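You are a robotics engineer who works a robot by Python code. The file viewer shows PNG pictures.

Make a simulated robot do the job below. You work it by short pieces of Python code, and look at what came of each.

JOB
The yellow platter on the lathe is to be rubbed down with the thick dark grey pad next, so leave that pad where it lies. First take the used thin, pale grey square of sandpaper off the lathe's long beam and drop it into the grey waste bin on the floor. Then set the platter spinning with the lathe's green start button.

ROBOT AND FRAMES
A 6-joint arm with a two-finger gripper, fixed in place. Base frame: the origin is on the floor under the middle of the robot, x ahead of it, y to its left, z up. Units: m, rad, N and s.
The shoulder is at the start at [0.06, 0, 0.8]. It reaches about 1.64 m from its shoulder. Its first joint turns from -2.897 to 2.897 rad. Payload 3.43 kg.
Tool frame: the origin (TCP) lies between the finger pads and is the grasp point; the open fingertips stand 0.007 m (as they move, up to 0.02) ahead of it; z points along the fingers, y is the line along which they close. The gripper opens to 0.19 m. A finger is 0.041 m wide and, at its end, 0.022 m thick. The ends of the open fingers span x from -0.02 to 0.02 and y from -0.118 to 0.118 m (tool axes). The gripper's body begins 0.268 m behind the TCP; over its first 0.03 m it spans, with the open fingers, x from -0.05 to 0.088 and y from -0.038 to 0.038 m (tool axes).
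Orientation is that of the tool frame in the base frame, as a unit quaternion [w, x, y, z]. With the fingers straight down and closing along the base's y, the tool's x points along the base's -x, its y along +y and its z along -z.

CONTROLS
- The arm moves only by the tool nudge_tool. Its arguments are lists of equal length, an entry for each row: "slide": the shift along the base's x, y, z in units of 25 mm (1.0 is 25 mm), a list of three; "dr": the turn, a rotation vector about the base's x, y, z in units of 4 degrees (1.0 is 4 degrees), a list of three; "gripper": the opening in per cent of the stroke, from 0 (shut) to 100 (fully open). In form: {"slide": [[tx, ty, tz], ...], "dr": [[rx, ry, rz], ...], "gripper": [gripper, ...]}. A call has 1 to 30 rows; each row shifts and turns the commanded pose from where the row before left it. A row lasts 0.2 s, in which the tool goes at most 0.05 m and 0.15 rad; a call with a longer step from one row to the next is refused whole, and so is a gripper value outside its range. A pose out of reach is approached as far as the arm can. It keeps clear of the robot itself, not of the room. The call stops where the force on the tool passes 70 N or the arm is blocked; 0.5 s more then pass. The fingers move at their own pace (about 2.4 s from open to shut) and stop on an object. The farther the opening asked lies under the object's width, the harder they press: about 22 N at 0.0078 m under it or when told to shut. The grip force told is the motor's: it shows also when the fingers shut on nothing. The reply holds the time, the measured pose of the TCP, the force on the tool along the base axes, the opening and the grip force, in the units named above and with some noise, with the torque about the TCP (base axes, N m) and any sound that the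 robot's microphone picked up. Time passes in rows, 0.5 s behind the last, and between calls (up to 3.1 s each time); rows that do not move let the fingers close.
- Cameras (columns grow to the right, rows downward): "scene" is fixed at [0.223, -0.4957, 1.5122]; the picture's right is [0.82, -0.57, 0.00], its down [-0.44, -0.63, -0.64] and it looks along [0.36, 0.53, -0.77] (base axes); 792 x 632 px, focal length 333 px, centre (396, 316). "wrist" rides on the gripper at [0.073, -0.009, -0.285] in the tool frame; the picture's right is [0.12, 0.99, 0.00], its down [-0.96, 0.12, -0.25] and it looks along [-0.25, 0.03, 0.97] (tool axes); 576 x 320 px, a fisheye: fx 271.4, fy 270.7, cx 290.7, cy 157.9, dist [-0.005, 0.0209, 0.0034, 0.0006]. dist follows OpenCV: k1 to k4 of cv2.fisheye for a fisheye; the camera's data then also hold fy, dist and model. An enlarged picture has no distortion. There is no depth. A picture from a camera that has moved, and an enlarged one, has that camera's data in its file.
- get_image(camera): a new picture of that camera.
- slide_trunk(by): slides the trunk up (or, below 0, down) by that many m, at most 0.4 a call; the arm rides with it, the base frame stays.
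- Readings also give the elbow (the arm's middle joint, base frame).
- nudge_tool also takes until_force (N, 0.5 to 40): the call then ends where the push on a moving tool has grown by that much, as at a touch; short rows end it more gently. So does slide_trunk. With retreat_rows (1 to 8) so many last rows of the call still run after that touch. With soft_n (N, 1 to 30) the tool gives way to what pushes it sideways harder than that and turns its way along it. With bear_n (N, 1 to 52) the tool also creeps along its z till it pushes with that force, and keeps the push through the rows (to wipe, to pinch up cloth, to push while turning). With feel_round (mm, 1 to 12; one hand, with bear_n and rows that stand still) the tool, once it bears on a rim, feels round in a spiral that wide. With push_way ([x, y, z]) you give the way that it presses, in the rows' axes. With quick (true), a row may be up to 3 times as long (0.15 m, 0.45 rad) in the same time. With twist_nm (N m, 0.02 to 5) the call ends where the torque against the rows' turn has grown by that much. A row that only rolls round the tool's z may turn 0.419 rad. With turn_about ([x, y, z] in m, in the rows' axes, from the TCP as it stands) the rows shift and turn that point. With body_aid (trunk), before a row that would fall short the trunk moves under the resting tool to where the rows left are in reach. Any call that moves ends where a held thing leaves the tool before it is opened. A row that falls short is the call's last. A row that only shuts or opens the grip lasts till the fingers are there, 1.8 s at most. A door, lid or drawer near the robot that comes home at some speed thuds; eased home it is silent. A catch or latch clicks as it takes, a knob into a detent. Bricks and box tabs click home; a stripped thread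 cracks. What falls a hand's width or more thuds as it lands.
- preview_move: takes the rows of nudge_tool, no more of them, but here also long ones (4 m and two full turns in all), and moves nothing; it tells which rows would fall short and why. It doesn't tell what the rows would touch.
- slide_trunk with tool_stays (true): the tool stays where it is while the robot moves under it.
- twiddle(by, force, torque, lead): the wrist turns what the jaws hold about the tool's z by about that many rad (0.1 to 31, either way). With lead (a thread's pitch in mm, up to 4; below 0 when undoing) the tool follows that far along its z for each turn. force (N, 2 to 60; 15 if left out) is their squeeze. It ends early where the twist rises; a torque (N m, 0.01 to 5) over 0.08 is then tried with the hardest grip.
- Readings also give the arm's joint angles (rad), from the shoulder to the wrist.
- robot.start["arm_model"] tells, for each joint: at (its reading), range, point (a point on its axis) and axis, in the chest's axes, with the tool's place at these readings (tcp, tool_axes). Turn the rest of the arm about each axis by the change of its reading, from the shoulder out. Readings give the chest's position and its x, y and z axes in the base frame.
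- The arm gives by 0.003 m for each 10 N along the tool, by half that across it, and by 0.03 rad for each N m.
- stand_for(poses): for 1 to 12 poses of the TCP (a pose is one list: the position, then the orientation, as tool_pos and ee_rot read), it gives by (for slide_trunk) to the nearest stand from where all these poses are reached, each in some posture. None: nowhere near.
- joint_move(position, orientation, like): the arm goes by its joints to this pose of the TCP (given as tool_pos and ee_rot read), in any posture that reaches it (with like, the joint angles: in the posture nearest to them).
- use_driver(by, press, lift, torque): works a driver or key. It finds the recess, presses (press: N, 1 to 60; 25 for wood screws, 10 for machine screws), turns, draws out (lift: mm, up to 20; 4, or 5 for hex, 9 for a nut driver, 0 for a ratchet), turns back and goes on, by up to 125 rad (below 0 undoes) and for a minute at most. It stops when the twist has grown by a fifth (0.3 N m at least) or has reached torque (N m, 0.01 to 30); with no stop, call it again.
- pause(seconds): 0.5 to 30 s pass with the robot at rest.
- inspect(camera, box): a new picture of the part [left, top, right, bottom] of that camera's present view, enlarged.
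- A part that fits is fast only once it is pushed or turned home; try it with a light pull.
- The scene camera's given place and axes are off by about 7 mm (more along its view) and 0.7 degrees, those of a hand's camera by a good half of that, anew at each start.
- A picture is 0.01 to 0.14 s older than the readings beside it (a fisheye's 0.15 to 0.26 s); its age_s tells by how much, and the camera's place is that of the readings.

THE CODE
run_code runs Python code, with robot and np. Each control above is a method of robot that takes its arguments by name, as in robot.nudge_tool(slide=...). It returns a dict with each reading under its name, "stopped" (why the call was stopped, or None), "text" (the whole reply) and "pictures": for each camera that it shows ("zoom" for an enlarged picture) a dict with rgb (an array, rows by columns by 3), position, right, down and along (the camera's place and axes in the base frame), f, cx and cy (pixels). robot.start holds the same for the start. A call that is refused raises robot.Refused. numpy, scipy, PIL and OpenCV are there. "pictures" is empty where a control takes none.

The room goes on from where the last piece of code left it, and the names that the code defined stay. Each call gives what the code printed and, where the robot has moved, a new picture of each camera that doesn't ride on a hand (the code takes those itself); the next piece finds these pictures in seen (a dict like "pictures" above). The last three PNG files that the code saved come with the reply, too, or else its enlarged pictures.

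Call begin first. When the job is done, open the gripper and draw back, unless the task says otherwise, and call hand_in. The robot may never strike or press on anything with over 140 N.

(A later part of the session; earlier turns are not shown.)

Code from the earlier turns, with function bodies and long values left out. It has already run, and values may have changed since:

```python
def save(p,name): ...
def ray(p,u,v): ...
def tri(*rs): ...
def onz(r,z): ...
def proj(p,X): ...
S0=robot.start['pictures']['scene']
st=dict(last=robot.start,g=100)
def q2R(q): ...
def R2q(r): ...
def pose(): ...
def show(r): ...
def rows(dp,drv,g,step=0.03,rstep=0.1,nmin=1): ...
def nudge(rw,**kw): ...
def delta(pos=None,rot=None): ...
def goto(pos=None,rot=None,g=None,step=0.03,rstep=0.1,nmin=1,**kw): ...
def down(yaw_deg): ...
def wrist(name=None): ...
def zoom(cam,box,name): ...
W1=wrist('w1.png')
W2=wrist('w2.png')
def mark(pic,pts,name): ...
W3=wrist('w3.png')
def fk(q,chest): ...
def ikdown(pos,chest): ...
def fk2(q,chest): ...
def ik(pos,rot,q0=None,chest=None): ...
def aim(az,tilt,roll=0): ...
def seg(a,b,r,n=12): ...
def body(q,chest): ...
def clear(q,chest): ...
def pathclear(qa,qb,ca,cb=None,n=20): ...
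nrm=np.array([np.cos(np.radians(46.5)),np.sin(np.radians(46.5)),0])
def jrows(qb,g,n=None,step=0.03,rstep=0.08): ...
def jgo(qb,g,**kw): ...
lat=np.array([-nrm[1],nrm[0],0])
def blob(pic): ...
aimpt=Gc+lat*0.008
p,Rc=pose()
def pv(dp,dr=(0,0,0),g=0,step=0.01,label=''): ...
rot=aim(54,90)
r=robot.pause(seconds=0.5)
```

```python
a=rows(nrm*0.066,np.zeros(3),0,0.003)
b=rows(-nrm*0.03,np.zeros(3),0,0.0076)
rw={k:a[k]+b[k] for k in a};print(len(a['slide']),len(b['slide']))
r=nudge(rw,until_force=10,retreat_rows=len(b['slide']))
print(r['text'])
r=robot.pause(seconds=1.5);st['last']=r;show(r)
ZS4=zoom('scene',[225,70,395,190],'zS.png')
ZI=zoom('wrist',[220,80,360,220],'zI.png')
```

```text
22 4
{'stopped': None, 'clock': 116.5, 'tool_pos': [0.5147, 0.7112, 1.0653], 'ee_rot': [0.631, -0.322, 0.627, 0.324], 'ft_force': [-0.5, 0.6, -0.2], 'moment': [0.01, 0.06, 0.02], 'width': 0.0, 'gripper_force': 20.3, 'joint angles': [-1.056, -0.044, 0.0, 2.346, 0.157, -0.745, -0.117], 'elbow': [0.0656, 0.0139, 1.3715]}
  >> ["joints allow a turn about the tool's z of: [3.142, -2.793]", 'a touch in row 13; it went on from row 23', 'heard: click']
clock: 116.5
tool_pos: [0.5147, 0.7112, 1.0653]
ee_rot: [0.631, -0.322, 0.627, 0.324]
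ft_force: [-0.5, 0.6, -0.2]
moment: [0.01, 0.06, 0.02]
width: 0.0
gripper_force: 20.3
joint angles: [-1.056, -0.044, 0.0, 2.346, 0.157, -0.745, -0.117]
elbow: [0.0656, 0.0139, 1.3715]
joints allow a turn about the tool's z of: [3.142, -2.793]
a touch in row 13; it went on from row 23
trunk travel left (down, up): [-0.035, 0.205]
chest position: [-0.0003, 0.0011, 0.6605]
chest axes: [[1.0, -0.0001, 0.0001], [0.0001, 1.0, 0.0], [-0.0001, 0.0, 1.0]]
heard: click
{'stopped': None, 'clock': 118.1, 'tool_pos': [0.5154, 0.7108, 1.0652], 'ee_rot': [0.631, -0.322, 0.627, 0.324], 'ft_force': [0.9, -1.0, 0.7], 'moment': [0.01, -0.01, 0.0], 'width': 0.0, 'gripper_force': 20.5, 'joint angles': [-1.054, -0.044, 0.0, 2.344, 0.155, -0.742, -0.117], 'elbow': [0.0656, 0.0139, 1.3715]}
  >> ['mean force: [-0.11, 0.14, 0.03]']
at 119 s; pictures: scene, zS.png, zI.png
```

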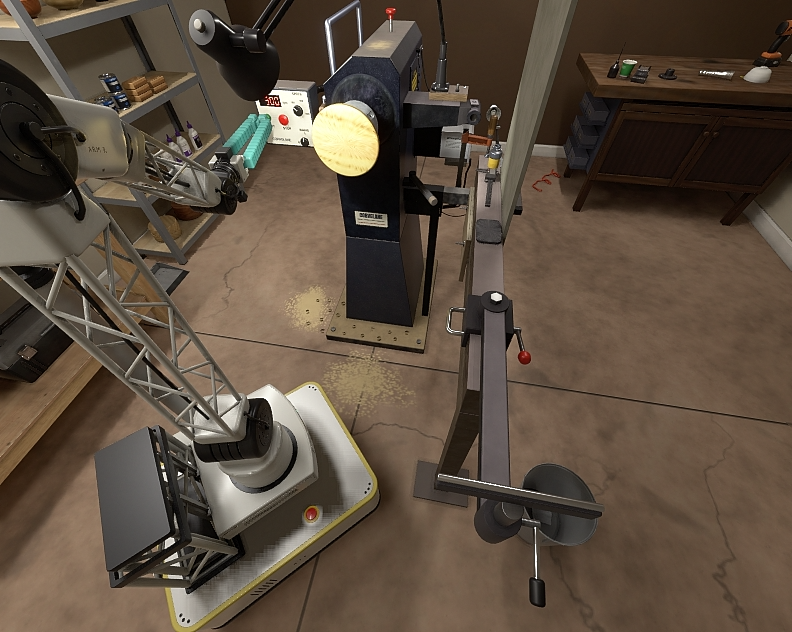

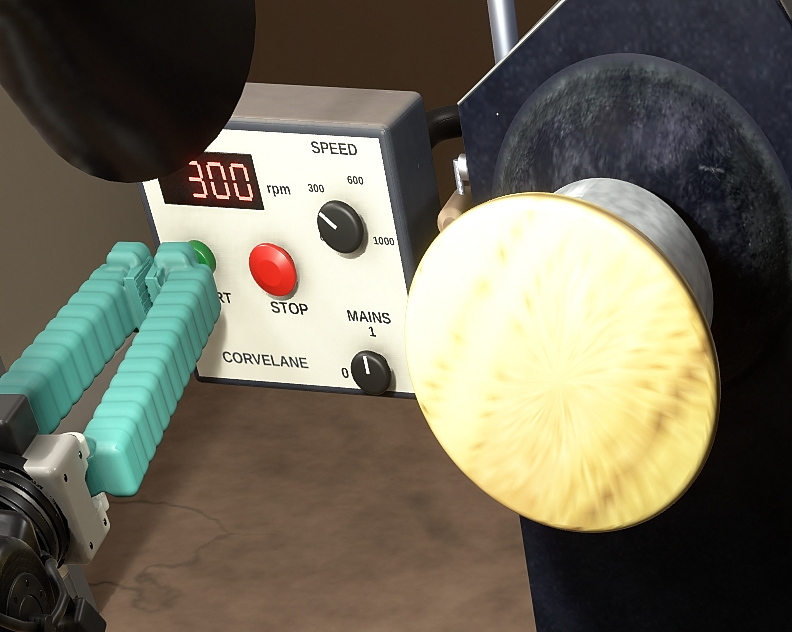

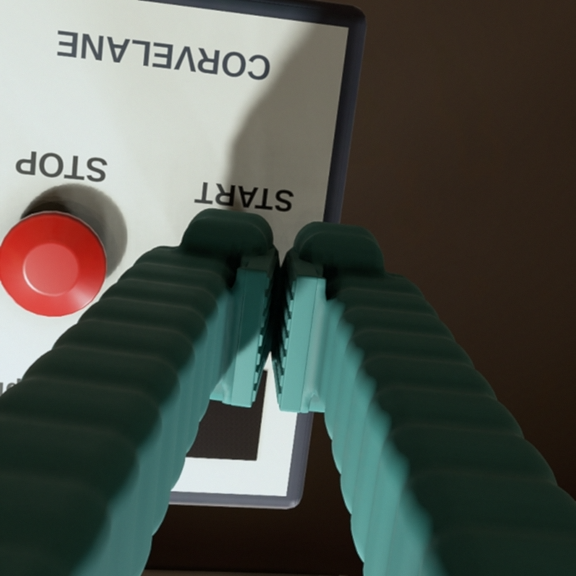

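```python
p,Rc=pose()
dp,dr=delta(p-nrm*0.14,aim(50,90));rw=rows(dp,dr,3,0.015,0.05)
t=robot.preview_move(**rw)['text'];print(t)
if 'every row' in t:
    nudge(rw)
    qE=np.array([-1.15,-0.18,0,2.47,0,np.pi+0.18-2.47,0]);c=st['last']['chest position']
    print(pathclear(st['last']['joint angles'],qE,c))
    Pp,Rt=fk2(qE,c);print(Pp[7])
    r=robot.joint_move(position=list(map(float,Pp[7])),orientation=R2q(Rt),like=list(map(float,qE)));st['last']=r;show(r)
    goto(None,None,g=100,nmin=12)
    A=zoom('scene',[245,70,395,190],'f1.png')
    r=robot.pause(seconds=2.13);st['last']=r;show(r)
    B=zoom('scene',[245,70,395,190],'f2.png')
    Zend=zoom('scene',[420,170,560,330],'f3.png')
```

```text
every row is in reach
{'stopped': None, 'clock': 124.8, 'tool_pos': [0.4167, 0.6099, 1.0676], 'ee_rot': [0.64, -0.299, 0.642, 0.298], 'ft_force': [-0.1, 0.7, 0.2], 'moment': [-0.01, -0.03, 0.0], 'width': 0.006, 'gripper_force': 0.0, 'joint angles': [-1.274, -0.236, 0.0, 2.501, 0.592, -0.782, -0.443], 'elbow': [0.0269, -0.1125, 1.3585]}
  >> ["joints allow a turn about the tool's z of: [3.316, -2.443]"]
{'lamp': 0.171, 'platter': 0.189, 'beam': 0.443, 'rest': 0.371, 'column': 0.179, 'panel': 0.108}
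[0.1973 0.3087 0.6485]
{'stopped': None, 'clock': 129.0, 'tool_pos': [0.1973, 0.3085, 0.6473], 'ee_rot': [0.001, -0.544, 0.839, 0.001], 'ft_force': [-0.3, -0.5, -0.8], 'moment': [0.03, -0.04, 0.03], 'width': 0.006, 'gripper_force': 0.1, 'joint angles': [-1.15, -0.18, 0.0, 2.471, 0.002, 0.848, -0.002], 'elbow': [0.0289, -0.0727, 1.3633]}
{'stopped': None, 'clock': 134.1, 'tool_pos': [0.1974, 0.3089, 0.6471], 'ee_rot': [0.0, -0.545, 0.839, 0.0], 'ft_force': [-0.4, -0.2, -0.4], 'moment': [0.02, -0.02, -0.02], 'width': 0.1897, 'gripper_force': 0.0, 'joint angles': [-1.152, -0.178, 0.0, 2.47, 0.0, 0.85, 0.002], 'elbow': [0.0273, -0.0705, 1.3637]}
  >> ['mean force: [0.04, 0.0, -0.01]', "joints allow a turn about the tool's z of: [2.967, -2.967]"]
{'stopped': None, 'clock': 136.8, 'tool_pos': [0.1974, 0.3089, 0.6471], 'ee_rot': [0.0, -0.545, 0.839, 0.0], 'ft_force': [0.3, -0.1, 0.1], 'moment': [0.0, -0.02, 0.02], 'width': 0.1897, 'gripper_force': 0.2, 'joint angles': [-1.152, -0.178, 0.0, 2.47, 0.0, 0.85, 0.002], 'elbow': [0.0273, -0.0705, 1.3637]}
  >> ['mean force: [0.02, 0.07, 0.0]']
at 138 s; pictures: scene, f1.png, f2.png, f3.png
```

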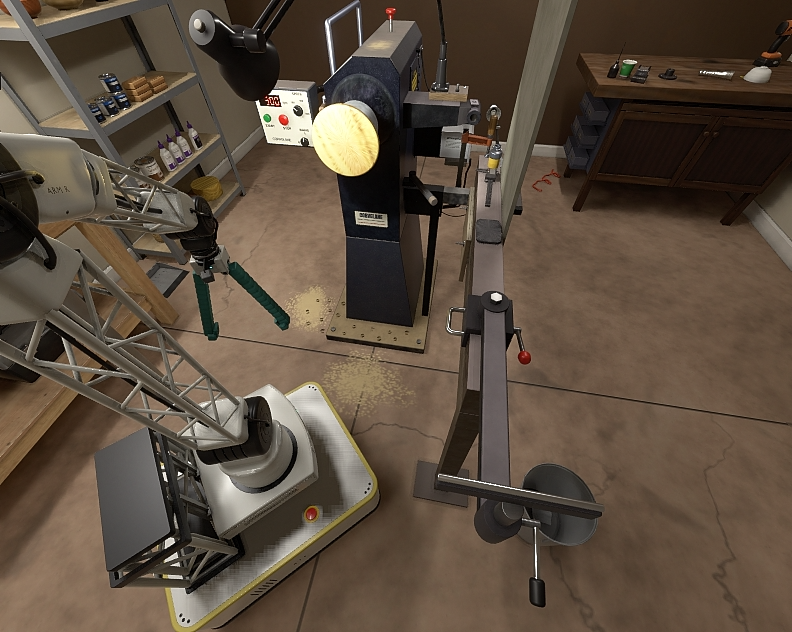

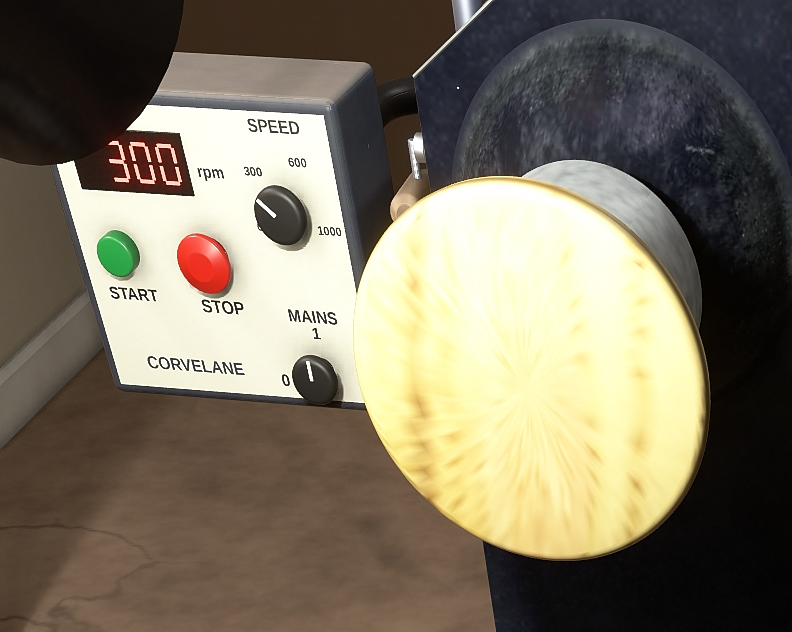

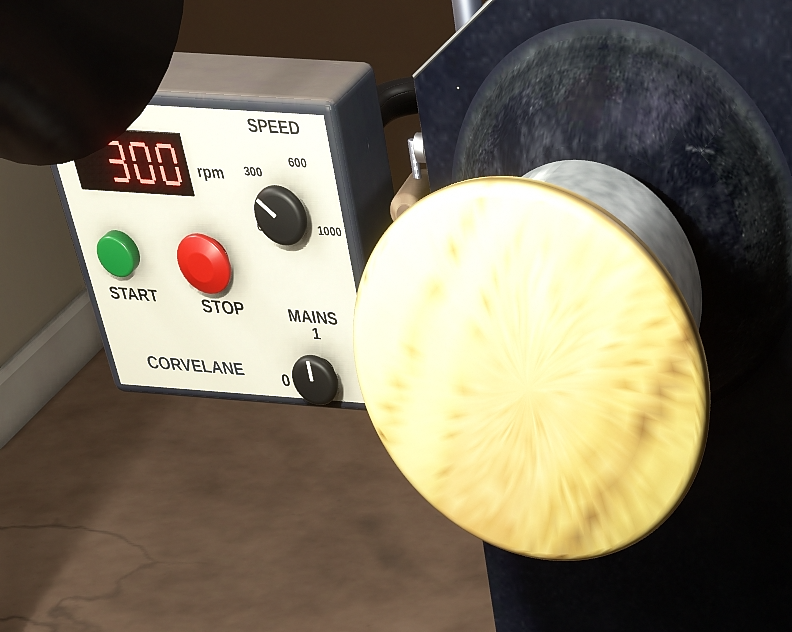

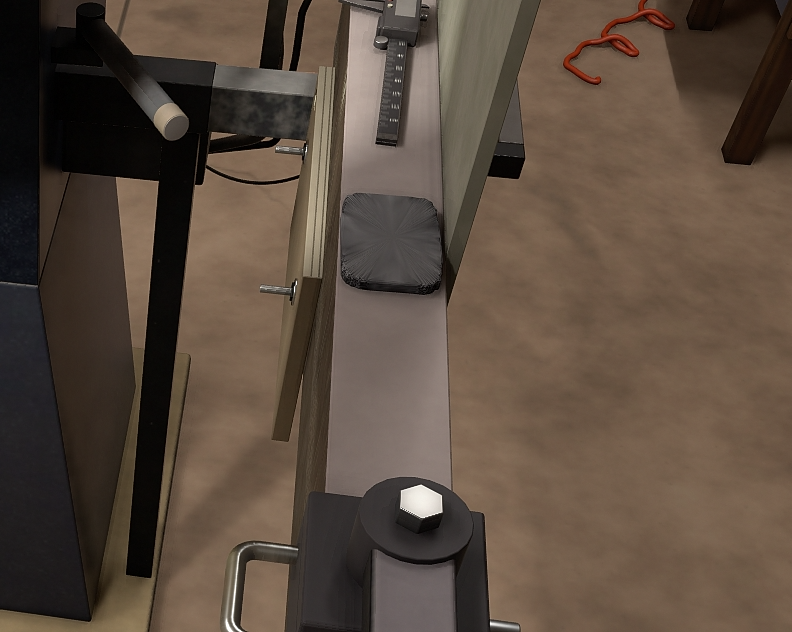

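Request:
hand_in()

```text
Handed in.
```

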